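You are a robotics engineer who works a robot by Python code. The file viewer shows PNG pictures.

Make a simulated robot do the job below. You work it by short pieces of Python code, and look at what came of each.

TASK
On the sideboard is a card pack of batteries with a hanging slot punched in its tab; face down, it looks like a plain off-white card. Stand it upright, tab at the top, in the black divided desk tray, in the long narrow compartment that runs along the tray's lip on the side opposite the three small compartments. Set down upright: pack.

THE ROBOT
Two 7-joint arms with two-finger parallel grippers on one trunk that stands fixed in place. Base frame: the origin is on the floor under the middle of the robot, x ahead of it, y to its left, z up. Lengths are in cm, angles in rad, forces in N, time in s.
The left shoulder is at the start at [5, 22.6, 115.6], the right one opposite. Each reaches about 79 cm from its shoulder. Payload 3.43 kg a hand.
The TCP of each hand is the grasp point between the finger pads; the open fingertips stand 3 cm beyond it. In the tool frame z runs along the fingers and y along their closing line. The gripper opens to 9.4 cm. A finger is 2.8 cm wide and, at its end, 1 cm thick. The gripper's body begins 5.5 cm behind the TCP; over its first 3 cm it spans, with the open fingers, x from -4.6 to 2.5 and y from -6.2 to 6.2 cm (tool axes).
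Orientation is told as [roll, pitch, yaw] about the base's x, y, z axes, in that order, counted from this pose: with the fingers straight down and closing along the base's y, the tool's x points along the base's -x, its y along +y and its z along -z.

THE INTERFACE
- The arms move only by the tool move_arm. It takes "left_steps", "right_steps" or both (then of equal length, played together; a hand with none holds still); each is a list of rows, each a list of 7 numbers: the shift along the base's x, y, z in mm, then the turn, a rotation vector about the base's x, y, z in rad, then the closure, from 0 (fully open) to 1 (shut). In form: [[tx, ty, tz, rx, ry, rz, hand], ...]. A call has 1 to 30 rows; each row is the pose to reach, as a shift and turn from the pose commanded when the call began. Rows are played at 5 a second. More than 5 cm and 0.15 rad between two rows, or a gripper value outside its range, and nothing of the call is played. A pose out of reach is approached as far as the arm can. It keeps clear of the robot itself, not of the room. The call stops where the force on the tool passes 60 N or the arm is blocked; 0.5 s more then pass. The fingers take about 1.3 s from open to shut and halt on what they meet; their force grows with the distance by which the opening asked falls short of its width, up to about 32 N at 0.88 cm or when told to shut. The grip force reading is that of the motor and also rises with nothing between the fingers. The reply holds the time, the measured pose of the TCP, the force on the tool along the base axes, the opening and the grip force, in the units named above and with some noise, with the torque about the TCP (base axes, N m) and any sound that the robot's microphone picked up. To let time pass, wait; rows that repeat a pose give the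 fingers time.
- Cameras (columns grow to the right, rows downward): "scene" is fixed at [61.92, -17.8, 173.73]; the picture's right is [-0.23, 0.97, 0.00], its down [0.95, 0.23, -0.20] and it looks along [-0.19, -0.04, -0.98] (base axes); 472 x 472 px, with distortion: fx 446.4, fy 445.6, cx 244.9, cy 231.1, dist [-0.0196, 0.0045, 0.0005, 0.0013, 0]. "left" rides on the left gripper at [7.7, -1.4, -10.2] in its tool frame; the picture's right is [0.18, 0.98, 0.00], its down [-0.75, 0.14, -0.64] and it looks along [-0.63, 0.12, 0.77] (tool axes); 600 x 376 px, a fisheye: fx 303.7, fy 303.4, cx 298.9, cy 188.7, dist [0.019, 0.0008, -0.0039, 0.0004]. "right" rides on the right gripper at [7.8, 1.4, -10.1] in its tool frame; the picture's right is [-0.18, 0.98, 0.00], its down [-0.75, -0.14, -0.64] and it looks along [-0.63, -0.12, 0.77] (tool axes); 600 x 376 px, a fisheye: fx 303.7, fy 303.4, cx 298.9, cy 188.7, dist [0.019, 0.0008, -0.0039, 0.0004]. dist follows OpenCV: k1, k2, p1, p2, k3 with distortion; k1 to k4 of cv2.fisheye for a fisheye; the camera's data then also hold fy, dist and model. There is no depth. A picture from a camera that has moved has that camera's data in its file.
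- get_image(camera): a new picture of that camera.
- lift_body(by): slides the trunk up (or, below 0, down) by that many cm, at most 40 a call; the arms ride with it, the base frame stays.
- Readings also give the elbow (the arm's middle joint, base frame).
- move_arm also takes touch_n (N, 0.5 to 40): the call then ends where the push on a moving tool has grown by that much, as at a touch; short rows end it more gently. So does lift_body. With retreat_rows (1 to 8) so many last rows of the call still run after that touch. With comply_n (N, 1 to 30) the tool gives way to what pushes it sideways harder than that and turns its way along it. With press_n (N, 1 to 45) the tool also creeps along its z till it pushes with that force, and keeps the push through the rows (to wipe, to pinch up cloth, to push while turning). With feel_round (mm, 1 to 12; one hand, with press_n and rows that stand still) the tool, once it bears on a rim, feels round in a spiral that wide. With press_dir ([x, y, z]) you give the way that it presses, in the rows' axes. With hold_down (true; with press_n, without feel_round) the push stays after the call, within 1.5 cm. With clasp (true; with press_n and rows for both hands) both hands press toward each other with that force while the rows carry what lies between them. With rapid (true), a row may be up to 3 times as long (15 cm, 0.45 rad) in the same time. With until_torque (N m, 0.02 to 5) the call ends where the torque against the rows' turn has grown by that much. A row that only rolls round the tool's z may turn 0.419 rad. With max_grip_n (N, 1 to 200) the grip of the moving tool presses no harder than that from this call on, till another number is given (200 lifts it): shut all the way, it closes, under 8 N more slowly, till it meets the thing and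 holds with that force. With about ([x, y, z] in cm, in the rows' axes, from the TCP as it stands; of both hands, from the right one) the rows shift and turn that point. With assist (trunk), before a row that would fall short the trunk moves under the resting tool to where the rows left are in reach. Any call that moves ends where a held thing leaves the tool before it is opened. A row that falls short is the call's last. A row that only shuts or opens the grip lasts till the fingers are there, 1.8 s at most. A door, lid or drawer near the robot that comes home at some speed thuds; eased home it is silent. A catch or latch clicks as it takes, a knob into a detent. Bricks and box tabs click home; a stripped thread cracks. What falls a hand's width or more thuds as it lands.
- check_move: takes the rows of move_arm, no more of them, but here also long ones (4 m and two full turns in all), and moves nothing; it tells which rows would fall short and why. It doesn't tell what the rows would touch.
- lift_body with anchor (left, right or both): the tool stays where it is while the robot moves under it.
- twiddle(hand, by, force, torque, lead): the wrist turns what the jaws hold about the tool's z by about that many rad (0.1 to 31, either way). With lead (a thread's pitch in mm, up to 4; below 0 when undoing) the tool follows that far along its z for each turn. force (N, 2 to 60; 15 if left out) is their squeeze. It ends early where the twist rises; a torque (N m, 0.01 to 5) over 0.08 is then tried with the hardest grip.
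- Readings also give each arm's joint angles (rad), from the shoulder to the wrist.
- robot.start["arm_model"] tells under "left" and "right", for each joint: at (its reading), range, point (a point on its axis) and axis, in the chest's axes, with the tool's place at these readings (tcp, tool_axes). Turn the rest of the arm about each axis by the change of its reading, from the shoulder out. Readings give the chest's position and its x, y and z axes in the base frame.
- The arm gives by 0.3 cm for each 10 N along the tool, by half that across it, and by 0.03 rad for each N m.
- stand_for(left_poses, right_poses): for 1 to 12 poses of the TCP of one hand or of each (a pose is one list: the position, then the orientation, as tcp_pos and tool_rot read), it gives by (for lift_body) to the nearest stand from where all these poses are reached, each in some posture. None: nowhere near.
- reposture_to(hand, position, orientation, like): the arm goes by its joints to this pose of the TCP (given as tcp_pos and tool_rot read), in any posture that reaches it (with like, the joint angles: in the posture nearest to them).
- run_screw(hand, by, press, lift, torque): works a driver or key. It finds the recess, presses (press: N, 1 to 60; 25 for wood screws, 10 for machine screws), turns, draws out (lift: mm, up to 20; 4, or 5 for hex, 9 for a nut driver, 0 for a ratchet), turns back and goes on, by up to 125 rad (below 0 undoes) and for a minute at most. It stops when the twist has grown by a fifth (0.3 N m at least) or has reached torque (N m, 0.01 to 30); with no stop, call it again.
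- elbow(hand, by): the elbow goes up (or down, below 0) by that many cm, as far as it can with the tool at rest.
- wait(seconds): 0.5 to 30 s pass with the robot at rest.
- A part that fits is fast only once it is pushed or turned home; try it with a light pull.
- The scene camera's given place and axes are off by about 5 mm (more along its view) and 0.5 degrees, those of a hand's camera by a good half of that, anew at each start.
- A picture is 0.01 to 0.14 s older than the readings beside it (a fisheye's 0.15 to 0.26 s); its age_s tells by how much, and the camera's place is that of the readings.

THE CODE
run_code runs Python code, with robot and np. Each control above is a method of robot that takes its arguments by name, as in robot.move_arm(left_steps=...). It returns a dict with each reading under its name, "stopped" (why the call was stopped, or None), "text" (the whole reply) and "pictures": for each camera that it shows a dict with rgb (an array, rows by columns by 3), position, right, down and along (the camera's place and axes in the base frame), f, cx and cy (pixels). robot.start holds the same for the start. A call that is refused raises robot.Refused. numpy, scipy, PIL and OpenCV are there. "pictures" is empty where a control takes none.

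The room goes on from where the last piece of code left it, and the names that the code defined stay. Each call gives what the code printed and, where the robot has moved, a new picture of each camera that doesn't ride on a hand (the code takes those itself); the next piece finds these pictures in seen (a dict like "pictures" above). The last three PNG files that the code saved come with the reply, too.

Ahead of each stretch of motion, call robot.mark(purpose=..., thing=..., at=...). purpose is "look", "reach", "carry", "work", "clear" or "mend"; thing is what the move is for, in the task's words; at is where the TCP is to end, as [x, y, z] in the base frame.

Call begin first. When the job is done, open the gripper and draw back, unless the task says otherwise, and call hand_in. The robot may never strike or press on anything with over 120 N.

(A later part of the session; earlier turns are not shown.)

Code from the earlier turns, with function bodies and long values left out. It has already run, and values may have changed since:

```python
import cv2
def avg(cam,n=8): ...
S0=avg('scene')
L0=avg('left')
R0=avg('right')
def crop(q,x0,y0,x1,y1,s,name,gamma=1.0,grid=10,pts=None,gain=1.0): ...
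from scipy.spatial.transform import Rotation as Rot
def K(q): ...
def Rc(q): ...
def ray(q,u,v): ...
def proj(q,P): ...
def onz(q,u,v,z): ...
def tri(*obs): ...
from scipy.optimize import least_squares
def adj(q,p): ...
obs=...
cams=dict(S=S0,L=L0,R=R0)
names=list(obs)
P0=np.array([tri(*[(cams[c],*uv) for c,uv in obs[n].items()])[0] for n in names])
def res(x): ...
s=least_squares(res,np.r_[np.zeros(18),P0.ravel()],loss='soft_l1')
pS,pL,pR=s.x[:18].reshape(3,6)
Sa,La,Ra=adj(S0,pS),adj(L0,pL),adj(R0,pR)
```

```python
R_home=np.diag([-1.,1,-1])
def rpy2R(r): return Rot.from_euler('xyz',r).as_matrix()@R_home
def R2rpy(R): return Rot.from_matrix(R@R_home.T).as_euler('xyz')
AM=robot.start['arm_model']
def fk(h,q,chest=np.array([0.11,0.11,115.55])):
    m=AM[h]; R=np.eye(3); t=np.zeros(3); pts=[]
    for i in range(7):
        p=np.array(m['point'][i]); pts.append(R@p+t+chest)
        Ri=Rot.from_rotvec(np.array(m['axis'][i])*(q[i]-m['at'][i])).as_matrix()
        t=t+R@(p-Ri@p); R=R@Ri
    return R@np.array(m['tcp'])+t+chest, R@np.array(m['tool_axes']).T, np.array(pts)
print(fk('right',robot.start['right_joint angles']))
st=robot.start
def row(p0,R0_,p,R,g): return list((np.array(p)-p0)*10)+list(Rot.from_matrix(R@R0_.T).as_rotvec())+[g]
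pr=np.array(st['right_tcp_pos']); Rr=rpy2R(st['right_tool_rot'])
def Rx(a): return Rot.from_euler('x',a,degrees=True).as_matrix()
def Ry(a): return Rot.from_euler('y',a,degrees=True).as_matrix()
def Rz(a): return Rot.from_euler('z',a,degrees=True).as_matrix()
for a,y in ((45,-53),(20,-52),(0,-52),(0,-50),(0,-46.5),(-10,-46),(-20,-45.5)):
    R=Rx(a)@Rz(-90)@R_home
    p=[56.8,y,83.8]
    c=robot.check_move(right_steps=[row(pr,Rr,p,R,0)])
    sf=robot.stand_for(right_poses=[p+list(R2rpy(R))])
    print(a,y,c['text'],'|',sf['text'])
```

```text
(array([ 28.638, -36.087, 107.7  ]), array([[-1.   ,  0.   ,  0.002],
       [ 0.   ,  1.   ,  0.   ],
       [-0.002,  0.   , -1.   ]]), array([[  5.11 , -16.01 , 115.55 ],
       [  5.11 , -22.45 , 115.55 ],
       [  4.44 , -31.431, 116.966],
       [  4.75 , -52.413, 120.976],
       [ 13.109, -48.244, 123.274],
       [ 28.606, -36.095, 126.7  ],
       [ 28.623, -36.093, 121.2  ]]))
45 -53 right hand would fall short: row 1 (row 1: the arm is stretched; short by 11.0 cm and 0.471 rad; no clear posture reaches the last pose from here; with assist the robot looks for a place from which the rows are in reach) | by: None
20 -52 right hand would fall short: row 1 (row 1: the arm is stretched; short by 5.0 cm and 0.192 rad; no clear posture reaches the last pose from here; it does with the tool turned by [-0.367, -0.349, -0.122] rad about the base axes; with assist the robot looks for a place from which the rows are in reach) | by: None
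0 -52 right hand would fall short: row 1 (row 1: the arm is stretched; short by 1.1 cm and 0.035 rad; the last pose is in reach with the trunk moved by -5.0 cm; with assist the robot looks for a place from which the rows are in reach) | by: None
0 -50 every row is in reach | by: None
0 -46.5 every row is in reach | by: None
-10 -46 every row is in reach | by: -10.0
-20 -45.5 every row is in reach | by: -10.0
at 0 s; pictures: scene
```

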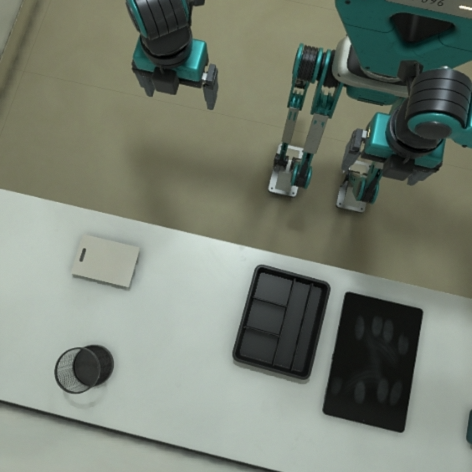

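```python
def ik(h,p,R,q0,w=0.3):
    rg=np.array(AM[h]['range']); q0=np.clip(q0,rg[:,0]+0.03,rg[:,1]-0.03)
    q=q0.copy()
    for it in range(12):
        P,Q,pts=fk(h,q); e=np.r_[p-P,30*Rot.from_matrix(R@Q.T).as_rotvec()]
        if np.linalg.norm(e)<0.02: break
        J=np.zeros((6,7)); Rr_=np.eye(3)
        for i in range(7):
            ax=Rr_@np.array(AM[h]['axis'][i]); J[:3,i]=np.cross(ax,P-pts[i]); J[3:,i]=30*ax
            Rr_=Rr_@Rot.from_rotvec(np.array(AM[h]['axis'][i])*(q[i]-AM[h]['at'][i])).as_matrix()
        q=np.clip(q+J.T@np.linalg.solve(J@J.T+w*np.eye(6),e),rg[:,0]+0.02,rg[:,1]-0.02)
    return q,np.linalg.norm(e)
def follow(h,q,p1,R1,n=8):
    p0,R0_,_=fk(h,q); rv=Rot.from_matrix(R1@R0_.T).as_rotvec(); worst=0; qs=[np.array(q)]
    for s in np.linspace(0,1,n+1)[1:]:
        q,e=ik(h,p0+(p1-p0)*s,Rot.from_rotvec(rv*s).as_matrix()@R0_,np.array(q)); worst=max(worst,e); qs.append(q)
    qs=np.array(qs); rg=np.array(AM[h]['range'])
    return q,worst,np.min(np.minimum(qs-rg[:,0],rg[:,1]-qs)[1:]),np.linalg.norm(rv)
# pack frame: origin middle of the card's bottom edge; axes w,n,u  (identity when stood in the tray)
Rp0=Rx(90); op0=np.array([56.97,-42.14,81.45])
Rg=Rx(-12)@Rz(-90)@R_home
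pg=op0+Rp0@np.array([0,0,4.0])-1.6*Rg[:,2]
print('grasp',pg,R2rpy(Rg))
qg,e,m,a=follow('right',st['right_joint angles'],pg,Rg); print(qg,e,m)
gR_p=Rp0.T@(pg-op0); gR_R=Rp0.T@Rg
b=35
gL_R=Ry(-b)@R_home; gL_p=np.array([-1.5,0,11.6])
opF=np.array([59.5,-4.1,79.8])
for psi in (-60,-80,-100):
  for up in (0,20,40):
    for c in ([48,-20,97],[45,-14,99]):
        Rh=Rz(psi)@Rx(90-up); oh=np.array(c)-Rh@np.array([0,0,6.])
        q1,e1,m1,a1=follow('right',qg,oh+Rh@gR_p,Rh@gR_R)
        q2,e2,m2,a2=follow('left',st['left_joint angles'],oh+Rh@gL_p,Rh@gL_R)
        q3,e3,m3,a3=follow('left',q2,opF+gL_p,gL_R)
        print(psi,up,c,'err',np.round([e1,e2,e3],1),'marg',np.round([m1,m2,m3],2),'rot',np.round([a1,a2,a3],2),q1.round(1),q2.round(1),q3.round(1))
```

```text
grasp [ 56.97  -45.807  83.015] [ 0.    -0.209 -1.571]
[-1.132  2.546  0.3    0.902 -0.762  0.896 -1.561] 15.846017390985255 0.020000000000000018
-60 0 [48, -20, 97] err [ 6.2 13.8  0. ] marg [0.02 0.02 0.05] rot [1.02 2.15 1.72] [-1.1  2.5  1.   1.4 -1.1  1.5  0.2] [ 1.5 -0.4 -2.2  1.4 -2.8  1.8 -2.5] [ 1.2  0.1 -1.4  1.3 -2.5  1.4 -1.9]
-60 0 [45, -14, 99] err [8.4 5.2 0. ] marg [0.02 0.02 0.04] rot [1.02 2.15 1.78] [-1.1  2.5  1.1  1.5 -1.1  1.5  0.4] [ 1.6 -0.4 -2.2  1.7 -2.8  2.  -2.5] [ 1.2  0.1 -1.4  1.3 -2.5  1.4 -1.9]
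-60 20 [48, -20, 97] err [16.5  6.4  0. ] marg [0.02 0.02 0.07] rot [1.12 1.88 1.51] [-1.1  2.5  1.   1.1 -1.   1.8  0.1] [ 1.6 -0.4 -2.   1.5 -2.7  1.6 -2.5] [ 1.3  0.1 -1.5  1.3 -2.4  1.4 -1.9]
-60 20 [45, -14, 99] err [17.4  2.6  0. ] marg [0.02 0.02 0.08] rot [1.12 1.88 1.53] [-1.1  2.5  1.1  1.3 -1.   1.8  0.3] [ 1.9 -0.4 -2.1  1.8 -2.5  1.7 -2.2] [ 1.5  0.1 -1.7  1.3 -2.2  1.2 -1.8]
-60 40 [48, -20, 97] err [25.4  1.7  0. ] marg [0.02 0.02 0.07] rot [1.3  1.63 1.31] [-1.1  2.5  0.9  0.9 -0.9  2.   0. ] [ 1.9 -0.4 -2.   1.5 -2.3  1.3 -2.3] [ 1.5  0.  -1.8  1.3 -2.1  1.2 -1.7]
-60 40 [45, -14, 99] err [25.5  0.   0. ] marg [0.02 0.15 0.19] rot [1.3  1.63 1.34] [-1.1  2.5  1.   1.1 -0.8  2.   0.3] [ 2.  -0.3 -1.9  1.8 -2.3  1.4 -2.2] [ 1.6  0.  -1.9  1.3 -2.1  1.1 -1.7]
-80 0 [48, -20, 97] err [ 5.2 10.7  0. ] marg [0.02 0.02 0.08] rot [1.36 2.36 1.84] [-1.1  2.5  1.   1.4 -1.   1.5  0.5] [ 1.8 -0.4 -2.4  1.7 -2.8  1.6 -2.2] [ 1.4  0.1 -1.7  1.3 -2.3  1.2 -1.8]
-80 0 [45, -14, 99] err [7.  5.9 0. ] marg [0.02 0.02 0.08] rot [1.36 2.36 1.91] [-1.1  2.5  1.1  1.5 -1.1  1.5  0.7] [ 1.9 -0.4 -2.4  2.  -2.8  1.7 -2.1] [ 1.5  0.1 -1.7  1.3 -2.2  1.2 -1.8]
-80 20 [48, -20, 97] err [15.5  0.7  0. ] marg [0.02 0.02 0.07] rot [1.44 2.12 1.78] [-1.1  2.5  0.9  1.  -0.8  1.8  0.3] [ 1.9 -0.4 -2.2  1.7 -2.7  1.3 -2.2] [ 1.5  0.  -1.8  1.3 -2.2  1.2 -1.7]
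-80 20 [45, -14, 99] err [15.4  0.   0. ] marg [0.02 0.12 0.16] rot [1.44 2.12 1.78] [-1.1  2.5  1.   1.2 -0.8  1.7  0.5] [ 2.1 -0.3 -2.2  2.  -2.7  1.4 -2.1] [ 1.6  0.  -1.9  1.3 -2.1  1.1 -1.7]
-80 40 [48, -20, 97] err [25.2  0.   0. ] marg [0.02 0.22 0.26] rot [1.59 1.9  1.61] [-1.1  2.5  0.8  0.8 -0.7  2.   0.2] [ 1.9 -0.2 -2.   1.7 -2.5  1.  -2.4] [ 1.5  0.1 -1.7  1.3 -2.2  1.2 -1.7]
-80 40 [45, -14, 99] err [23.3  0.   0. ] marg [0.02 0.35 0.35] rot [1.59 1.9  1.61] [-1.1  2.5  0.9  1.  -0.6  2.   0.4] [ 1.9  0.  -1.9  2.  -2.5  1.1 -2.4] [ 1.5  0.1 -1.7  1.3 -2.2  1.2 -1.8]
-100 0 [48, -20, 97] err [ 3.3 19.6  0. ] marg [0.02 0.02 0.08] rot [1.7  2.59 1.73] [-1.1  2.5  0.9  1.4 -1.   1.4  0.8] [ 2.  -0.4 -2.5  1.9 -2.8  1.5 -1.8] [ 1.7  0.  -2.   1.3 -2.   1.1 -1.6]
-100 0 [45, -14, 99] err [ 4.7 17.1  0. ] marg [0.02 0.02 0.08] rot [1.7  2.59 1.77] [-1.1  2.5  1.1  1.5 -1.   1.4  1. ] [ 2.2 -0.4 -2.5  2.1 -2.8  1.6 -1.7] [ 1.7 -0.  -2.   1.3 -2.   1.  -1.6]
-100 20 [48, -20, 97] err [13.  10.3  0. ] marg [0.02 0.02 0.09] rot [1.78 2.38 1.8 ] [-1.1  2.5  0.8  1.  -0.7  1.7  0.6] [ 1.9 -0.2 -2.3  1.9 -2.8  1.  -2.2] [ 1.6  0.  -1.9  1.3 -2.1  1.1 -1.7]
-100 20 [45, -14, 99] err [12.  11.8  0. ] marg [0.02 0.02 0.08] rot [1.78 2.38 1.8 ] [-1.1  2.5  1.   1.2 -0.7  1.7  0.8] [ 1.9  0.1 -2.2  2.2 -2.8  1.1 -2.3] [ 1.5  0.  -1.8  1.3 -2.2  1.2 -1.7]
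-100 40 [48, -20, 97] err [22.5  0.   0. ] marg [0.02 0.22 0.23] rot [1.9  2.19 1.9 ] [-1.1  2.5  0.7  0.7 -0.4  2.   0.4] [ 1.8  0.1 -1.9  1.8 -2.6  0.7 -2.8] [ 1.3  0.1 -1.5  1.3 -2.4  1.3 -1.9]
-100 40 [45, -14, 99] err [19.6  0.   0. ] marg [0.02 0.21 0.22] rot [1.9  2.19 1.9 ] [-1.1  2.5  0.9  1.  -0.4  1.9  0.6] [ 1.8  0.3 -1.9  2.1 -2.6  0.8 -2.8] [ 1.3  0.1 -1.5  1.3 -2.4  1.3 -1.9]
at 0 s; pictures: none, as the robot has not moved
```

```python
qg,e=ik('right',pg,Rg,np.array([1.2,0.7,-1.0,0.9,-0.9,1.2,-2.0])); print(qg,e)
pl=np.array(st['left_tcp_pos']); Rl=rpy2R(st['left_tool_rot'])
import time
for b in (35,50):
 gL_R=Ry(-b)@R_home; gL_p=np.array([-2.5,0,11.4])
 for psi in (-45,-60,-80):
  for up in (20,35,50):
    for c in ([45,-13,99],):
        Rh=Rz(psi)@Rx(90-up); oh=np.array(c)-Rh@np.array([0,0,6.])
        q1,e1,m1,a1=follow('right',qg,oh+Rh@gR_p,Rh@gR_R)
        q2,e2,m2,a2=follow('left',st['left_joint angles'],oh+Rh@gL_p,Rh@gL_R)
        q3,e3,m3,a3=follow('left',q2,opF+gL_p,gL_R)
        print(b,psi,up,c,'err',np.round([e1,e2,e3],1),'marg',np.round([m1,m2,m3],2),'rot',np.round([a1,a2,a3],2),q1.round(1),q2.round(1),q3.round(1))
c=robot.check_move(right_steps=[row(pr,Rr,pg-8*Rg[:,2],Rg,0),row(pr,Rr,pg,Rg,0)]); print(c)
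```

```text
[ 1.345  0.715 -1.668  0.751 -1.725  1.293 -1.474] 0.012839044690183866
35 -45 20 [45, -13, 99] err [0.6 5.6 0. ] marg [0.02 0.02 0.08] rot [0.86 1.71 1.37] [ 1.7  0.2 -1.8  1.2 -1.3  2.   0.2] [ 1.8 -0.4 -2.   1.6 -2.4  1.9 -2.3] [ 1.4  0.1 -1.6  1.3 -2.3  1.3 -1.8]
35 -45 35 [45, -13, 99] err [2.5 1.8 0. ] marg [0.02 0.02 0.08] rot [0.99 1.51 1.19] [ 1.8 -0.1 -2.2  0.9 -1.   2.  -0.1] [ 2.  -0.4 -2.   1.7 -2.1  1.6 -2.1] [ 1.6  0.  -1.9  1.3 -2.1  1.2 -1.7]
35 -45 50 [45, -13, 99] err [13.9  0.   0. ] marg [0.02 0.15 0.19] rot [1.16 1.33 1.04] [ 1.5 -0.4 -2.5  0.2 -1.   2.  -0.4] [ 2.  -0.3 -1.9  1.8 -2.1  1.5 -2.1] [ 1.6  0.  -1.9  1.3 -2.1  1.1 -1.6]
35 -60 20 [45, -13, 99] err [0.7 1.8 0. ] marg [0.02 0.02 0.08] rot [1.1  1.88 1.54] [ 1.7  0.2 -1.8  1.1 -1.2  2.   0.3] [ 2.  -0.4 -2.1  1.9 -2.4  1.7 -2.1] [ 1.5  0.1 -1.8  1.3 -2.2  1.2 -1.7]
35 -60 35 [45, -13, 99] err [3.8 0.  0. ] marg [0.02 0.13 0.17] rot [1.2  1.69 1.39] [ 1.7 -0.1 -2.3  0.7 -0.8  2.   0.1] [ 2.  -0.3 -2.   1.9 -2.3  1.4 -2.1] [ 1.6  0.  -1.9  1.3 -2.1  1.2 -1.7]
35 -60 50 [45, -13, 99] err [119.3   0.    0. ] marg [0.02 0.32 0.34] rot [1.34 1.52 1.24] [-1.1 -0.4 -2.5  0.1 -2.8 -2.   3. ] [ 2.  -0.1 -1.9  1.9 -2.2  1.3 -2.2] [ 1.5  0.1 -1.8  1.3 -2.2  1.2 -1.7]
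35 -80 20 [45, -13, 99] err [0.5 0.  0. ] marg [0.02 0.09 0.15] rot [1.43 2.12 1.78] [ 1.6  0.3 -1.6  1.  -1.2  2.   0.6] [ 2.1 -0.2 -2.2  2.1 -2.8  1.4 -2.1] [ 1.6  0.1 -1.8  1.3 -2.2  1.2 -1.7]
35 -80 35 [45, -13, 99] err [3.9 0.  0. ] marg [0.02 0.24 0.26] rot [1.5  1.96 1.65] [ 1.7  0.  -2.2  0.7 -0.7  2.   0.4] [ 2.   0.  -2.   2.1 -2.6  1.2 -2.3] [ 1.5  0.1 -1.7  1.3 -2.2  1.2 -1.7]
35 -80 50 [45, -13, 99] err [115.8   0.    0. ] marg [0.02 0.36 0.45] rot [1.61 1.8  1.53] [-1.1 -0.4 -2.5  0.1 -2.8 -2.   3. ] [ 1.8  0.2 -1.8  2.  -2.4  1.1 -2.6] [ 1.4  0.1 -1.7  1.3 -2.3  1.3 -1.8]
50 -45 20 [45, -13, 99] err [0.6 2.8 0. ] marg [0.02 0.02 0.08] rot [0.86 1.87 1.39] [ 1.7  0.2 -1.8  1.2 -1.3  2.   0.2] [ 1.9 -0.4 -2.1  1.8 -2.5  1.7 -2.1] [ 1.5  0.1 -1.8  1.4 -2.6  1.2 -1.5]
50 -45 35 [45, -13, 99] err [2.5 0.  0. ] marg [0.02 0.04 0.08] rot [0.99 1.68 1.22] [ 1.8 -0.1 -2.2  0.9 -1.   2.  -0.1] [ 2.1 -0.4 -2.   1.9 -2.4  1.5 -1.9] [ 1.6  0.  -2.   1.4 -2.4  1.1 -1.3]
50 -45 50 [45, -13, 99] err [13.9  0.   0. ] marg [0.02 0.22 0.25] rot [1.16 1.5  1.04] [ 1.5 -0.4 -2.5  0.2 -1.   2.  -0.4] [ 2.  -0.2 -1.9  1.9 -2.4  1.4 -1.9] [ 1.6  0.  -2.   1.4 -2.5  1.2 -1.4]
50 -60 20 [45, -13, 99] err [0.7 0.1 0. ] marg [0.02 0.02 0.07] rot [1.1  2.04 1.56] [ 1.7  0.2 -1.8  1.1 -1.2  2.   0.3] [ 2.1 -0.4 -2.2  2.  -2.7  1.5 -1.9] [ 1.6  0.  -2.   1.4 -2.4  1.2 -1.3]
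50 -60 35 [45, -13, 99] err [3.8 0.  0. ] marg [0.02 0.22 0.21] rot [1.2  1.86 1.39] [ 1.7 -0.1 -2.3  0.7 -0.8  2.   0.1] [ 2.  -0.2 -2.1  2.  -2.6  1.3 -2. ] [ 1.5  0.1 -1.9  1.4 -2.5  1.2 -1.4]
50 -60 50 [45, -13, 99] err [119.3   0.    0. ] marg [0.02 0.29 0.23] rot [1.34 1.69 1.24] [-1.1 -0.4 -2.5  0.1 -2.8 -2.   3. ] [ 1.9  0.  -1.9  2.1 -2.6  1.2 -2.1] [ 1.5  0.1 -1.8  1.4 -2.6  1.3 -1.5]
50 -80 20 [45, -13, 99] err [0.5 9.8 0. ] marg [0.02 0.02 0.07] rot [1.43 2.29 1.61] [ 1.6  0.3 -1.6  1.  -1.2  2.   0.6] [ 2.2 -0.2 -2.4  2.2 -2.8  1.3 -1.8] [ 1.7 -0.  -2.1  1.4 -2.4  1.1 -1.3]
50 -80 35 [45, -13, 99] err [3.9 4.3 0.9] marg [0.02 0.02 0.02] rot [1.5  2.12 1.58] [ 1.7  0.  -2.2  0.7 -0.7  2.   0.4] [ 1.8  0.2 -2.   2.2 -2.8  1.  -2.3] [ 1.4  0.1 -1.7  1.4 -2.7  1.3 -1.6]
50 -80 50 [45, -13, 99] err [115.8   0.    0. ] marg [0.02 0.22 0.04] rot [1.61 1.95 1.53] [-1.1 -0.4 -2.5  0.1 -2.8 -2.   3. ] [ 1.8  0.3 -1.8  2.1 -2.6  0.8 -2.5] [ 1.2  0.1 -1.6  1.4 -2.8  1.4 -1.7]
{'stopped': None, 'text': 'every row is in reach', 'every row is in reach': '', 'pictures': {}}
at 0 s; pictures: scene
```

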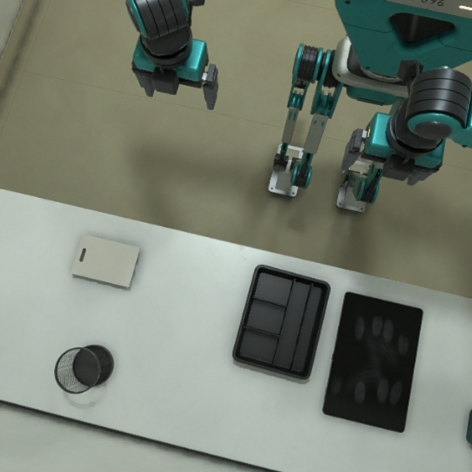

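```python
import math
def _sk(a): return np.array([[0,-a[2],a[1]],[a[2],0,-a[0]],[-a[1],a[0],0.]])
MM={h:dict(P=np.array(AM[h]['point']),A=np.array(AM[h]['axis']),at=np.array(AM[h]['at']),rg=np.array(AM[h]['range']),tcp=np.array(AM[h]['tcp']),T=np.array(AM[h]['tool_axes']).T) for h in AM}
for h in MM:
    MM[h]['A']/=np.linalg.norm(MM[h]['A'],axis=1)[:,None]
    MM[h]['K']=[_sk(a) for a in MM[h]['A']]; MM[h]['K2']=[k@k for k in MM[h]['K']]
I3=np.eye(3); CH=np.array([0.11,0.11,115.55])
def fkJ(h,q):
    m=MM[h]; R=I3; t=CH; pts=np.zeros((7,3)); ax=np.zeros((7,3))
    for i in range(7):
        p=m['P'][i]; pts[i]=R@p+t; ax[i]=R@m['A'][i]; d=q[i]-m['at'][i]
        R=R@(I3+math.sin(d)*m['K'][i]+(1-math.cos(d))*m['K2'][i]); t=pts[i]-R@p
    P=R@m['tcp']+t
    return P,R@m['T'],np.r_[np.cross(ax,P-pts).T,30*ax.T],pts
def ik2(h,p,R,q,n=25):
    rg=MM[h]['rg']; q=np.array(q,float)
    for it in range(n):
        P,Q,J,pts=fkJ(h,q); e=np.r_[p-P,30*cv2.Rodrigues(R@Q.T)[0][:,0]]
        en=np.linalg.norm(e)
        if en>12: e=e*12/en
        Jp=J.T@np.linalg.inv(J@J.T+0.5*np.eye(6))
        g=0.15*(np.exp(-(q-rg[:,0])/0.3)-np.exp(-(rg[:,1]-q)/0.3)) if it<n-3 else np.zeros(7)
        q=np.clip(q+Jp@e+g-Jp@(J@g),rg[:,0],rg[:,1])
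    return q,en,np.min(np.minimum(q-rg[:,0],rg[:,1]-q)),pts
def ang(A,B): return np.linalg.norm(cv2.Rodrigues(A@B.T)[0])
rng=np.random.default_rng(0); out=[]; t0=time.time()
qL0=np.array(st['left_joint angles'])
Rg=Rx(-4)@Rz(-90)@R_home; pg=op0+Rp0@np.array([0,0,3.6])-1.6*Rg[:,2]
gR_p=Rp0.T@(pg-op0); gR_R=Rp0.T@Rg
qg=ik2('right',pg,Rg,[1.3,0.7,-1.3,0.8,-1.3,1.2,-1.6]); print(qg[:3]); qg=qg[0]
while time.time()-t0<25:
    b=rng.uniform(25,70); psi=rng.uniform(-200,-20); up=rng.uniform(0,90); ro=rng.uniform(-35,35)
    c=np.array([rng.uniform(40,54),rng.uniform(-24,0),rng.uniform(94,106)])
    Rh=Rz(psi)@Rx(90-up)@Ry(ro); oh=c-Rh@np.array([0,0,6.])
    gL_R=Ry(-b)@R_home; gL_p=np.array([-2.5,0,11.4])
    q1,e1,m1,_=ik2('right',oh+Rh@gR_p,Rh@gR_R,qg)
    if e1>0.2 or m1<0.2: continue
    q2,e2,m2,_=ik2('left',oh+Rh@gL_p,Rh@gL_R,qL0)
    if e2>0.2 or m2<0.2: continue
    q3,e3,m3,_=ik2('left',opF+gL_p,gL_R,q2)
    cost=np.linalg.norm(q1-qg)+np.linalg.norm(q2-qL0)+np.linalg.norm(q3-q2)
    out.append((cost,b,psi,up,ro,c,m1,m2,m3,ang(Rh,Rp0),ang(Rh@gL_R,Rl),ang(Rh,I3),q1,q2))
out.sort(key=lambda o:o[0]); print(len(out))
for o in out[:20]: print(np.round(o[:5],1),o[5].round(0),np.round(o[6:12],2),o[12].round(1),o[13].round(1))
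```

```text
(array([ 1.317,  0.711, -1.576,  0.657, -1.625,  1.311, -1.608]), np.float64(3.108946323381014e-07), np.float64(0.6222744694113086))
301
[   6.3   28.  -138.    38.7   32.6] [ 48. -18.  97.] [0.23 0.21 0.43 1.92 2.45 2.27] [ 1.5  0.6 -1.6  0.9 -0.9  1.8  0.7] [ 2.2 -0.1 -2.2  1.8 -2.4  0.6 -2.8]
[   6.8   39.9 -138.    42.5   34. ] [ 45. -18.  99.] [0.25 0.25 0.47 1.92 2.52 2.27] [ 1.5  0.7 -1.6  1.1 -0.8  1.8  0.7] [ 2.3 -0.1 -2.3  1.9 -2.4  0.3 -2.7]
[   6.8   33.1 -136.8   35.6   26.7] [ 49. -15. 100.] [0.23 0.21 0.46 1.99 2.53 2.28] [ 1.6  0.5 -1.6  1.  -0.9  1.8  0.8] [ 2.2  0.1 -2.2  1.9 -2.6  0.4 -2.8]
[   7.    29.1 -143.8   40.7   30.9] [ 41. -12.  97.] [0.49 0.22 0.44 2.05 2.56 2.37] [ 1.4  0.7 -1.5  1.5 -0.9  1.5  1.1] [ 2.3  0.1 -2.2  2.2 -2.6  0.6 -2.8]
[   7.1   36.3 -145.9   36.8   29.5] [ 49. -20. 101.] [0.24 0.23 0.46 2.09 2.66 2.4 ] [ 1.6  0.7 -1.6  1.  -0.9  1.8  0.9] [ 2.2 -0.1 -2.3  1.7 -2.6  0.1 -2.8]
[   7.2   33.2 -143.6   36.7   22.2] [ 44. -20.  99.] [0.33 0.2  0.46 2.18 2.66 2.41] [ 1.5  0.8 -1.6  1.3 -0.9  1.7  1. ] [ 2.1  0.  -2.2  1.8 -2.7  0.2 -2.8]
[   7.4   34.7 -136.8   37.8   20.9] [ 42. -13. 102.] [0.37 0.22 0.46 2.09 2.58 2.32] [ 1.6  0.7 -1.6  1.4 -0.8  1.6  1.2] [ 2.3  0.2 -2.2  2.1 -2.6  0.3 -2.8]
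[   7.4   29.2 -155.4   39.4   32.2] [ 45. -18. 101.] [0.42 0.21 0.43 2.21 2.73 2.53] [ 1.5  0.8 -1.5  1.3 -0.9  1.6  1.1] [ 2.4 -0.  -2.3  1.9 -2.6  0.2 -2.8]
[   7.5   25.2 -198.2   60.4   16.9] [43. -6. 94.] [0.25 0.68 0.41 3.12 2.8  2.91] [ 1.8  0.9 -2.3  2.  -2.6 -0.2 -2.6] [ 1.7  0.3 -1.8  1.4 -0.9  1.2  0.6]
[   7.6   67.1 -119.6    7.8   -4.5] [ 52. -19.  98.] [0.35 0.58 0.21 2.17 3.09 2.41] [ 1.7  0.6 -1.6  1.2 -1.3  1.7  1.2] [ 1.2  0.2 -1.5  1.1 -0.2  0.9 -0.1]
[  7.7  59.9 -96.9   4.2 -27.7] [ 54. -15. 103.] [0.29 0.75 0.22 2.17 3.14 2.43] [ 1.8  0.4 -1.7  1.  -1.3  1.7  1.2] [ 1.3  0.4 -1.5  1.3 -0.1  0.7 -0.1]
[  7.7  66.6 -94.    1.9 -27.4] [ 51. -15.  99.] [0.38 0.75 0.19 2.12 3.07 2.41] [ 1.7  0.5 -1.6  1.3 -1.4  1.6  1.3] [ 1.2  0.3 -1.5  1.3 -0.1  0.8 -0.2]
[   7.7   54.1 -164.1    3.1   34.1] [ 51. -21. 104.] [0.33 0.64 0.24 2.27 3.1  2.54] [ 1.8  0.7 -1.6  1.3 -1.3  1.7  1.3] [ 1.3  0.2 -1.5  1.3 -0.2  0.6 -0.1]
[   7.7   67.1 -153.     7.2   28.7] [ 49. -17.  98.] [0.43 0.72 0.21 2.17 3.05 2.47] [ 1.7  0.7 -1.6  1.4 -1.3  1.6  1.3] [ 1.3  0.3 -1.6  1.3 -0.2  0.7 -0.1]
[   7.8   62.7 -149.    20.    19.5] [ 49. -21. 100.] [0.38 0.6  0.32 2.28 3.14 2.51] [ 1.6  0.8 -1.6  1.3 -1.1  1.6  1.2] [ 1.4  0.2 -1.7  1.3 -0.3  0.7  0.3]
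[   7.9   61.3 -135.7    4.5   12.1] [ 47. -14. 103.] [0.37 0.87 0.22 2.16 3.12 2.44] [ 1.8  0.6 -1.6  1.5 -1.3  1.6  1.5] [ 1.3  0.5 -1.6  1.6 -0.1  0.5 -0.1]
[   7.9   62.  -154.    22.2   22.7] [ 52. -10.  96.] [0.48 0.77 0.31 2.31 3.13 2.55] [ 1.5  0.5 -1.5  1.1 -1.2  1.5  1.3] [ 1.4  0.4 -1.7  1.2 -0.3  1.   0.2]
[   8.    48.8 -135.1    8.5   -4.8] [ 47. -24. 105.] [0.29 0.6  0.3  2.44 3.11 2.61] [ 1.8  0.8 -1.7  1.4 -1.2  1.7  1.5] [ 1.4  0.2 -1.6  1.3 -0.2  0.6  0.1]
[   8.    60.8 -153.3   20.    18.7] [ 43. -21. 100.] [0.44 0.66 0.33 2.36 3.09 2.58] [ 1.6  1.  -1.6  1.6 -1.1  1.6  1.4] [ 1.5  0.3 -1.7  1.5 -0.3  0.6  0.3]
[   8.    66.3 -123.1   11.3   -9.7] [ 46. -18.  98.] [0.38 0.67 0.21 2.32 3.03 2.49] [ 1.7  0.7 -1.6  1.5 -1.2  1.6  1.5] [ 1.3  0.3 -1.6  1.3 -0.1  0.9 -0. ]
at 0 s; pictures: none, as the robot has not moved
```

```python
Rg=Rx(0)@Rz(-90)@R_home; pg=op0+Rp0@np.array([0,0,3.4])-1.6*Rg[:,2]
gR_p=Rp0.T@(pg-op0); gR_R=Rp0.T@Rg
qg=ik2('right',pg,Rg,[1.3,0.7,-1.3,0.8,-1.3,1.2,-1.6]); print(pg,qg[:3]); qg=qg[0]
def evalH(x,flip=0):
    b,psi,up,ro=x[:4]; c=np.array(x[4:7])
    Rh=Rz(psi)@Rx(90-up)@Ry(ro); oh=c-Rh@np.array([0,0,6.])
    gL_R=Ry(-b)@Rz(180*flip)@R_home; gL_p=np.array([-2.5,0,11.4])
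    q1,e1,m1,_=ik2('right',oh+Rh@gR_p,Rh@gR_R,qg,18)
    q2,e2,m2,pts=ik2('left',oh+Rh@gL_p,Rh@gL_R,qL0,18)
    q3,e3,m3,_=ik2('left',opF+gL_p,gL_R,q2,16)
    a=[ang(Rh,Rp0),ang(Rh@gL_R,Rl),ang(Rh,I3)]
    cost=sum(a)+e1+e2+e3+15*sum(max(0,0.22-m) for m in (m1,m2,m3))+0.3*max(0,27-pts[5][0])
    return cost,(m1,m2,m3),a,q1,q2,q3,pts
lo=np.array([25,-120,0,-45,40,-24,92]); hi=np.array([60,0,70,45,54,2,106])
x=np.array([45,-60,32,0,46,-11,96.]); best=evalH(x); t0=time.time()
while time.time()-t0<25:
    y=np.clip(x+rng.normal(size=7)*(hi-lo)*rng.choice([0.02,0.08]),lo,hi); r=evalH(y)
    if r[0]<best[0]: x,best=y,r
print(x,best); xH=x
```

```text
[ 56.97 -45.54  83.05] (array([ 1.307,  0.699, -1.542,  0.593, -1.566,  1.325, -1.68 ]), np.float64(7.299628711430409e-07), np.float64(0.5581790607207244))
[ 38.438 -78.403  14.141  32.051  50.838   0.694  97.68 ] (np.float64(4.3480476229860745), (np.float64(0.21907641870026712), np.float64(0.21989556886727452), np.float64(0.46654657583369913)), [np.float64(0.8438062075559505), np.float64(1.883346429597153), np.float64(1.6054719798365187)], array([ 1.619, -0.182, -1.632,  0.563, -1.356,  1.785, -0.004]), array([ 1.972, -0.182, -2.289,  2.003, -2.491,  1.688, -2.157]), array([ 1.52 ,  0.065, -1.819,  1.353, -2.263,  1.199, -1.624]), array([[  5.11 ,  16.23 , 115.55 ],
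       [  5.11 ,  22.67 , 115.55 ],
       [ 13.366,  21.028, 119.05 ],
       [ 32.882,  15.701, 125.908],
       [ 32.202,   9.141, 118.913],
       [ 27.02 ,  -2.802, 103.738],
       [ 32.335,  -2.334, 102.404]]))
at 0 s; pictures: none, as the robot has not moved
```

```python
cmd={'right':[pr.copy(),Rr.copy()],'left':[pl.copy(),Rl.copy()]}
def ease(n):
    t=np.linspace(0,1,n+1)[1:]; return 0.5-0.5*np.cos(np.pi*t)
def bez(pts,s):
    pts=[np.array(p,float) for p in pts]
    while len(pts)>1: pts=[a+(b-a)*s for a,b in zip(pts,pts[1:])]
    return pts[0]
def path(h,p1,R1,n,g,via=()):
    p0,R0_=cmd[h]; rv=Rot.from_matrix(R1@R0_.T).as_rotvec()
    gs=np.broadcast_to(g,(n,))
    return [[float(v) for v in np.r_[(bez([p0,*via,p1],s)-p0)*10,rv*s,gg]] for s,gg in zip(ease(n),gs)]
def go(**kw):
    global last
    r=robot.move_arm(**kw); last=r
    for h in ('left','right'):
        if h+'_steps' in kw:
            if r['stopped']: cmd[h]=[np.array(r[h+'_tcp_pos']),rpy2R(r[h+'_tool_rot'])]
            else:
                w=np.array(kw[h+'_steps'][-1]); cmd[h]=[cmd[h][0]+w[:3]/10,Rot.from_rotvec(w[3:6]).as_matrix()@cmd[h][1]]
    print(r['text']); return r
pre=np.array([56.97,-45.6,88.0])
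rows=path('right',pre,Rg,18,0,via=[[54,-44.6,99]])
c=robot.check_move(right_steps=rows); print(c['text'])
if 'every row' in c['text']:
    robot.mark(purpose='reach',thing='card pack of batteries',at=[57.0,-45.6,83.0])
    go(right_steps=rows)
    R1=avg('right'); print({k:v for k,v in R1.items() if k!='rgb'})
    crop(R1,100,0,500,280,3,'a.png',grid=20)
```

```text
every row is in reach
clock: 6.0
left_tcp_pos: [34.54, -2.36, 109.89]
left_tool_rot: [0.0, 0.001, 0.0]
left_contact_force: [0.8, -0.3, -0.3]
left_torque: [0.02, 0.01, 0.0]
left_opening: 9.4
left_gripper_force: 0.0
left_joint angles: [1.899, 0.211, -1.473, 1.775, -1.222, 1.663, -1.545]
left_elbow: [33.46, 26.82, 125.26]
right_tcp_pos: [56.93, -45.58, 88.11]
right_tool_rot: [0.001, 0.0, -1.572]
right_contact_force: [0.5, -0.7, -0.8]
right_torque: [0.0, -0.02, 0.03]
right_opening: 9.4
right_gripper_force: 0.1
right_joint angles: [1.356, 0.761, -1.433, 0.716, -1.667, 1.447, -1.621]
right_elbow: [27.95, -42.14, 111.01]
right joints allow a turn about the tool's z of: [4.538, -1.396]
trunk travel left (down, up): [-18.3, 8.3]
chest position: [0.11, 0.11, 115.52]
chest axes: [[1.0, 0.0, 0.0001], [0.0, 1.0, 0.0], [-0.0001, 0.0, 1.0]]
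{'position': array([ 58.44, -37.75,  98.26]), 'right': array([ 0.983, -0.182,  0.001]), 'down': array([-0.14 , -0.753,  0.642]), 'along': array([-0.117, -0.632, -0.766]), 'f': 303.7, 'cx': 298.9, 'cy': 188.7, 'fy': 303.4, 'dist': array([ 0.019,  0.001, -0.004,  0.   ]), 'model': 'fisheye', 'age_s': 0.177}
at 6 s; pictures: scene, a.png
```

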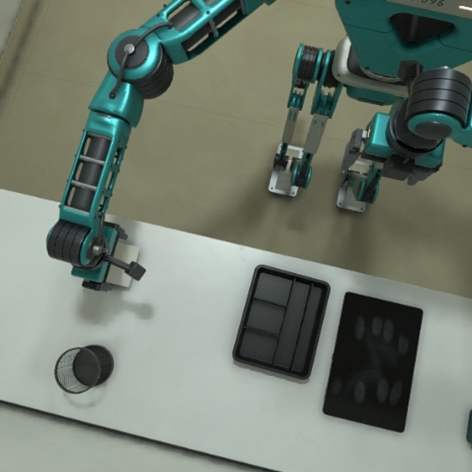

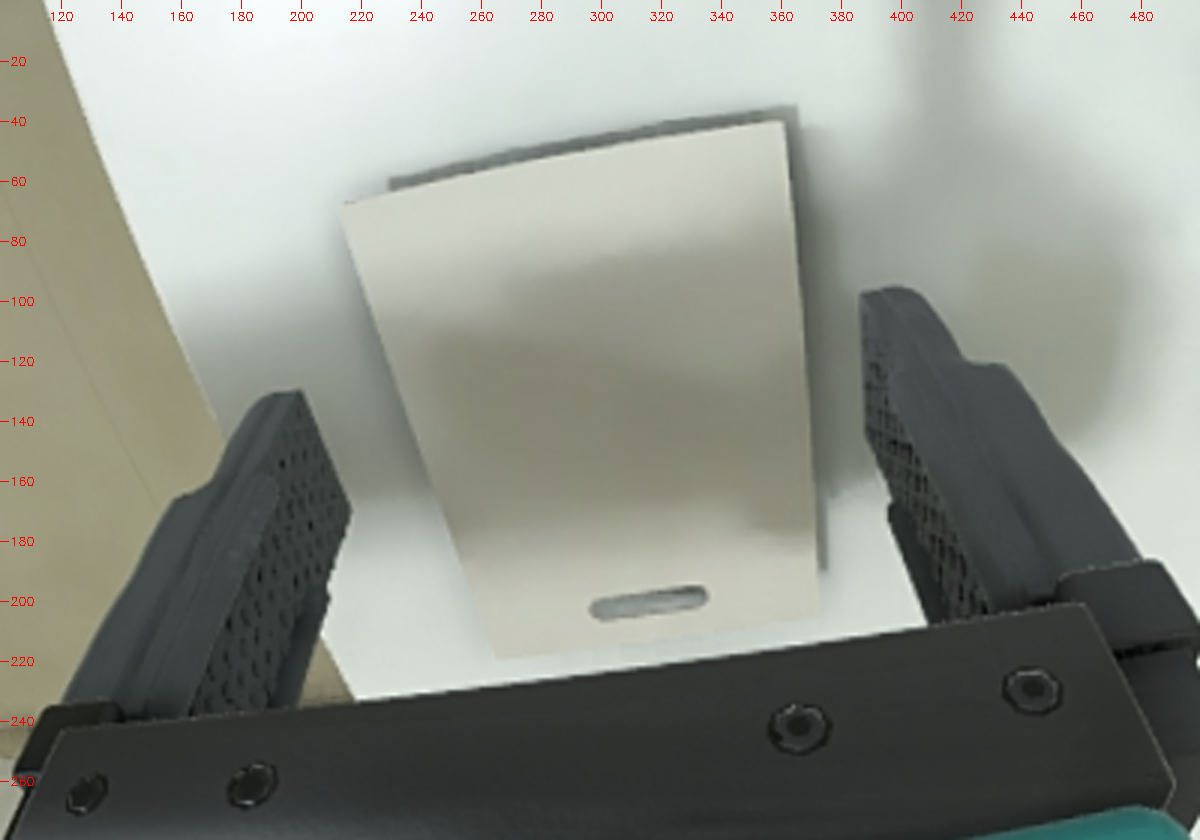

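```python
def px(X,Y,x0=100,y0=0,s=3): return (x0+X/s-0.5,y0+Y/s-0.5)
o1={'p2':px(338,205),'p3':px(783,120),'p1':px(496,659),'p4':px(820,612),'slot':px(648,603)}
tp=np.array(last['right_tcp_pos']); tR=rpy2R(last['right_tool_rot'])
tips={'a':px(301,390),'b':px(351,511),'c':px(860,292),'d':px(866,437)}
for k,uv in tips.items(): print(k,tR.T@(onz(R1,*uv,tp[2]-3)-tp))
for k,uv in o1.items(): print(k,onz(R1,*uv,81.45))
def adjc(q,p):   # correction in the camera's own axes
    q=dict(q); R=Rc(q); q['position']=np.array(q['position'])+R@p[:3]; R=R@Rot.from_rotvec(p[3:6]).as_matrix(); q['right'],q['down'],q['along']=R.T; return q
for k,uv in o1.items(): obs[k]['R1']=uv
cams['R1']=R1
def res(x):
    cp=dict(zip('SLR',x[:18].reshape(3,6)))
    cs={c:adjc(cams[c],cp[c[0]]) for c in cams}
    P=x[19:].reshape(-1,3); r=[]
    for n,p in zip(names,P):
        for c,uv in obs[n].items(): r+=list((proj(cs[c],p)[0]-uv)/(0.8 if c=='R1' else 0.4))
    w=x[18]
    for k,t in zip('abcd',([w,-4.7,3],[-w,-4.7,3],[w,4.7,3],[-w,4.7,3])): r+=list((proj(cs['R1'],tp+tR@t)[0]-tips[k])/1.5)
    r+=list(x[:18]/np.array([.4,.4,.7,.006,.006,.006]+[.2,.2,.3,.004,.004,.004]*2))
    return np.array(r)
s=least_squares(res,np.r_[np.zeros(18),1.3,P0.ravel()],loss='soft_l1')
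print(s.x[:18].reshape(3,6),s.x[18],np.sqrt(np.mean(s.fun**2)),s.fun[-26:-18])
for n,p in zip(names,s.x[19:].reshape(-1,3)): print(n,p)
CP=dict(zip('SLR',s.x[:18].reshape(3,6)))
Sa,La,Ra,R1a=adjc(S0,CP['S']),adjc(L0,CP['L']),adjc(R0,CP['R']),adjc(R1,CP['R'])
print('shadow corners',tri((R1a,*px(388,177)),(Ra,290.5,193.8),(La,60.5,128)),tri((R1a,*px(797,103)),(La,70,166.7),(Sa,129.5,290.5)))
```

```text
a [ 1.743 -4.706  2.995]
b [-0.855 -4.7    2.995]
c [1.806 4.579 3.005]
d [-0.945  4.61   3.005]
p2 [ 52.637 -41.781  81.45 ]
p3 [ 61.132 -41.752  81.45 ]
p1 [ 52.642 -54.219  81.45 ]
p4 [ 61.197 -54.106  81.45 ]
slot [ 56.89  -52.965  81.45 ]
[[ 0.235  0.108  0.249 -0.004  0.003  0.001]
 [ 0.009 -0.031  0.003  0.001  0.003  0.004]
 [ 0.225  0.3    0.041 -0.003 -0.006 -0.001]] 1.362098107919566 0.4583359444570521 [ 0.334 -0.228  0.705  0.561  0.168  0.551 -0.138 -0.166]
p1 [ 52.735 -54.306  81.899]
p2 [ 52.766 -42.011  81.832]
p3 [ 61.161 -42.058  81.724]
p4 [ 61.209 -54.368  81.693]
slot [ 56.945 -53.189  81.804]
j1 [57.723 -9.725 82.048]
j2 [63.727 -9.914 82.226]
rim1 [51.34  -2.507 82.424]
rim2 [70.307 -2.823 82.446]
rim3 [ 69.937 -17.821  82.573]
f1 [58.412  5.746 80.484]
f2 [57.224  9.195 80.453]
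f3 [57.628 11.592 80.327]
f4 [59.669 14.981 80.566]
f5 [70.749  8.112 80.435]
f6 [69.454 12.511 80.412]
f7 [69.289 15.129 80.462]
t1 [51.97   1.773 80.023]
t2 [51.855 17.832 80.048]
t3 [76.151 17.836 80.398]
shadow corners (array([ 53.35, -42.18,  79.93]), [0.03, 0.05, 0.05]) (array([ 61.79, -42.05,  80.27]), [0.09, 0.06, 0.14])
at 6 s; pictures: none, as the robot has not moved
```

```python
pg=np.array([56.99,-45.6,83.35])
r=go(right_steps=path('right',pg,Rg,8,0),touch_n=5)
if not r['stopped']:
    r=go(right_steps=[[0,0,0,0,0,0,1]],max_grip_n=18)
R2=avg('right'); crop(R2,100,0,500,280,3,'a.png',grid=20)
L2=avg('left'); crop(L2,0,90,120,200,8,'b.png')
```

```text
clock: 8.4
left_tcp_pos: [34.55, -2.37, 109.89]
left_tool_rot: [0.0, 0.001, 0.0]
left_contact_force: [0.0, 0.4, 0.0]
left_torque: [0.03, -0.04, 0.02]
left_opening: 9.4
left_gripper_force: 0.1
left_joint angles: [1.899, 0.211, -1.473, 1.775, -1.222, 1.663, -1.545]
left_elbow: [33.46, 26.82, 125.26]
right_tcp_pos: [56.91, -45.52, 83.43]
right_tool_rot: [0.001, 0.002, -1.572]
right_contact_force: [-0.7, -0.6, 0.3]
right_torque: [-0.02, 0.01, 0.0]
right_opening: 9.4
right_gripper_force: 0.0
right_joint angles: [1.278, 0.696, -1.431, 0.599, -1.658, 1.358, -1.676]
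right_elbow: [28.78, -40.73, 108.93]
right joints allow a turn about the tool's z of: [4.712, -1.222]
trunk travel left (down, up): [-18.3, 8.3]
chest position: [0.11, 0.1, 115.52]
chest axes: [[1.0, 0.0, 0.0], [0.0, 1.0, 0.0001], [0.0, -0.0001, 1.0]]
clock: 9.3
left_tcp_pos: [34.55, -2.36, 109.89]
left_tool_rot: [0.0, 0.001, 0.0]
left_contact_force: [0.1, 0.6, -0.9]
left_mean force: [-0.17, 0.25, 0.04]
left_torque: [-0.02, -0.02, 0.0]
left_opening: 9.4
left_gripper_force: 0.1
left_joint angles: [1.899, 0.211, -1.473, 1.775, -1.222, 1.663, -1.545]
left_elbow: [33.46, 26.82, 125.26]
right_tcp_pos: [56.91, -45.52, 83.43]
right_tool_rot: [0.001, 0.002, -1.572]
right_contact_force: [-1.2, 0.3, 0.2]
right_mean force: [-0.03, 0.02, 0.03]
right_torque: [0.01, 0.01, 0.01]
right_opening: 8.48
right_gripper_force: 16.0
right_joint angles: [1.278, 0.696, -1.431, 0.599, -1.656, 1.358, -1.676]
right_elbow: [28.78, -40.73, 108.93]
right joints allow a turn about the tool's z of: [4.712, -1.222]
trunk travel left (down, up): [-18.3, 8.3]
chest position: [0.11, 0.11, 115.52]
chest axes: [[1.0, 0.0, 0.0], [0.0, 1.0, 0.0], [0.0, 0.0, 1.0]]
at 9 s; pictures: scene, a.png, b.png
```

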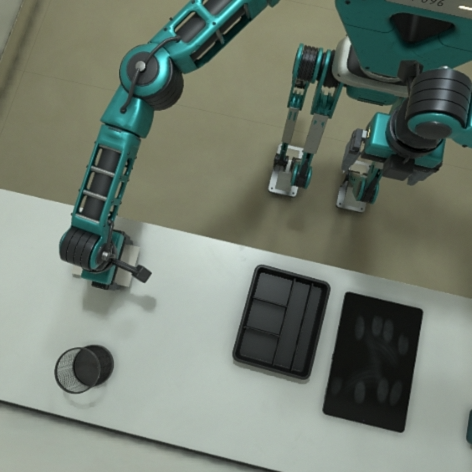

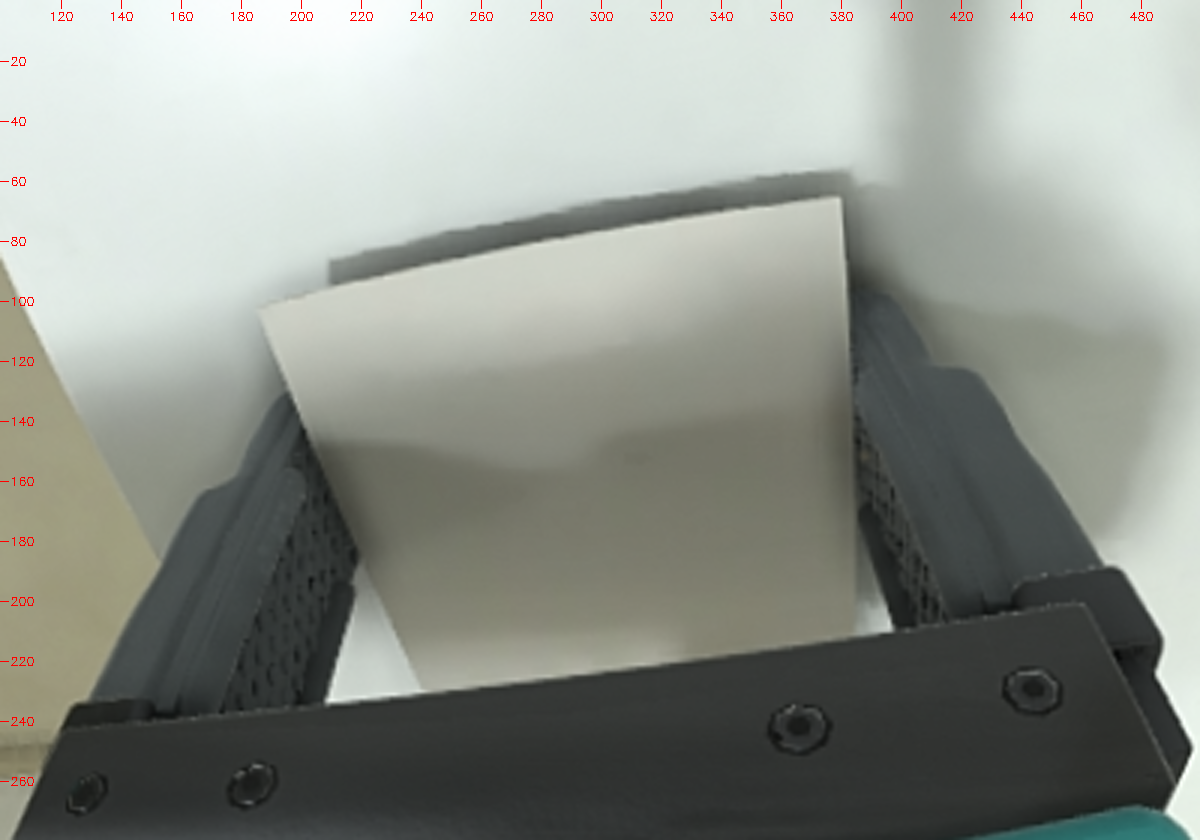

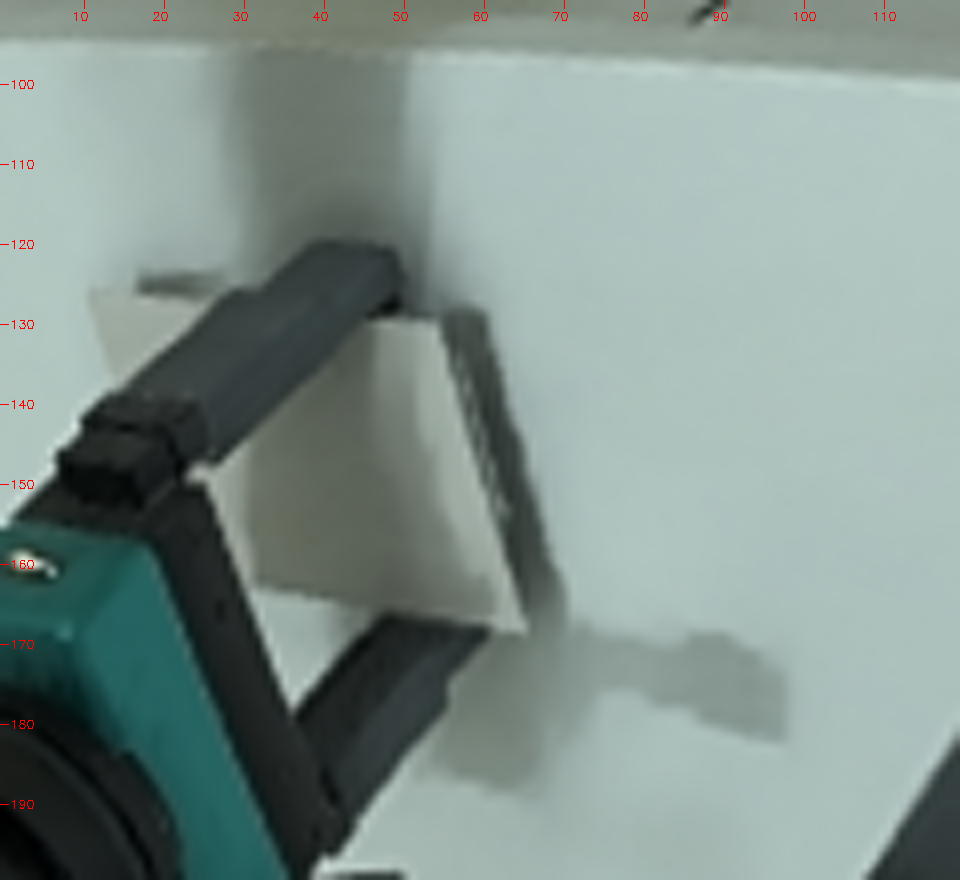

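```python
R2a=adjc(R2,CP['R'])
print(onz(R2a,*px(258,310),81.78),onz(R2a,*px(841,196),81.78))
op0=np.array([56.93,-42.03,81.75])
tp=np.array(last['right_tcp_pos']); tR=rpy2R(last['right_tool_rot'])
gR_p=Rp0.T@(tp-op0); gR_R=Rp0.T@tR; print(gR_p)
qg=np.array(last['right_joint angles'])
def plan(x,n=24,back=6.0):
    b,psi,up,ro=x[:4]; c=np.array(x[4:7],float)
    Rh=Rz(psi)@Rx(90-up)@Ry(ro); oh=c-Rh@np.array([0,0,6.])
    gL_R=Ry(-b)@R_home; gL_p=np.array([-2.2,0,11.6])
    pR_,RR_=oh+Rh@gR_p,Rh@gR_R; RL_=Rh@gL_R; pL_=oh+Rh@gL_p-back*RL_[:,2]
    rr=path('right',pR_,RR_,n,1,via=[cmd['right'][0]+[0,0,12],pR_+[3,-14,0]])
    ll=path('left',pL_,RL_,n,ease(n)*0.55)
    return rr,ll,pR_,RR_,pL_,RL_,Rh,oh
for x in ([38,-78,14,32,51,0.7,97.7],[38,-80,22,25,50,-6,97],[38,-82,25,25,50,-9,96],[40,-75,28,15,49,-8,96],[38,-85,25,30,51,-8,96]):
    e=evalH(np.array(x,float)); print(x,np.round(e[1],2),np.round(e[2],2),e[3].round(2),e[4].round(2))
    rr,ll,pR_,RR_,pL_,RL_,Rh,oh=plan(x)
    print('  R',pR_,RR_[:,2],'L',pL_,RL_[:,2],'wrist',pL_-19*RL_[:,2], ik2('left',pL_,RL_,qL0)[:3])
    print('  ',robot.check_move(left_steps=ll,right_steps=rr)['text'])
```

```text
[ 52.694 -42.125  81.78 ] [ 61.115 -42.065  81.78 ]
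[-0.02  1.68  3.49]
[38, -78, 14, 32, 51, 0.7, 97.7] [0.2  0.22 0.47] [0.84 1.88 1.6 ] [ 1.6  -0.18 -1.56  0.56 -1.43  1.8  -0.01] [ 1.97 -0.19 -2.29  1.99 -2.48  1.69 -2.16]
  R [53.128  2.529 98.818] [-0.235 -0.05  -0.971] L [ 39.822  -2.161 100.575] [ 0.966  0.098 -0.241] wrist [ 21.475  -4.031 105.146] (array([ 2.047, -0.291, -2.205,  2.109, -2.32 ,  1.805, -2.054]), np.float64(3.889815397713282e-09), np.float64(0.1099967749483447))
   every row is in reach
[38, -80, 22, 25, 50, -6, 97] [0.13 0.22 0.47] [1.03 1.88 1.6 ] [ 1.59 -0.   -1.63  0.69 -1.32  1.88  0.11] [ 1.96 -0.19 -2.17  1.94 -2.49  1.52 -2.26]
  R [52.502 -4.463 97.709] [-0.367 -0.065 -0.928] L [ 39.009  -6.946 101.44 ] [ 0.929 -0.065 -0.365] wrist [ 21.363  -5.718 108.375] (array([ 2.055, -0.243, -2.08 ,  2.089, -2.356,  1.643, -2.18 ]), np.float64(2.7402767839948407e-09), np.float64(0.15845138449918797))
   every row is in reach
[38, -82, 25, 25, 50, -9, 96] [0.11 0.19 0.47] [1.08 1.87 1.6 ] [ 1.57  0.05 -1.65  0.68 -1.3   1.9   0.08] [ 1.92 -0.21 -2.13  1.86 -2.47  1.46 -2.33]
  R [52.587 -7.547 96.565] [-0.416 -0.059 -0.907] L [ 39.228  -9.527 101.009] [ 0.906 -0.1   -0.412] wrist [ 22.018  -7.63  108.833] (array([ 2.017, -0.255, -2.042,  2.014, -2.354,  1.586, -2.254]), np.float64(2.0057377040295353e-09), np.float64(0.14672059998837267))
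   every row is in reach
[40, -75, 28, 15, 49, -8, 96] [0.06 0.28 0.47] [1.15 1.86 1.55] [ 1.57 -0.01 -1.69  0.63 -1.29  1.95  0.14] [ 1.94 -0.12 -2.14  1.99 -2.56  1.4  -2.23]
  R [51.652 -6.597 96.348] [-0.451 -0.121 -0.884] L [ 38.432  -7.507 101.36 ] [ 0.882 -0.201 -0.425] wrist [ 21.668  -3.686 109.444] (array([ 2.044, -0.148, -2.061,  2.16 , -2.451,  1.525, -2.152]), np.float64(3.610435717805634e-09), np.float64(0.25356975687330996))
   every row is in reach
[38, -85, 25, 30, 51, -8, 96] [0.09 0.2  0.47] [1.05 1.87 1.61] [ 1.55 -0.03 -1.62  0.52 -1.34  1.92 -0.03] [ 1.92 -0.2  -2.14  1.84 -2.44  1.46 -2.37]
  R [53.55  -6.5   96.608] [-0.419 -0.037 -0.907] L [ 40.269  -8.999 101.026] [ 0.906 -0.06  -0.419] wrist [ 23.051  -7.851 108.977] (array([ 2.016, -0.244, -2.048,  1.986, -2.329,  1.581, -2.299]), np.float64(1.7012654179009576e-09), np.float64(0.157158697134954))
   every row is in reach
at 9 s; pictures: scene
```

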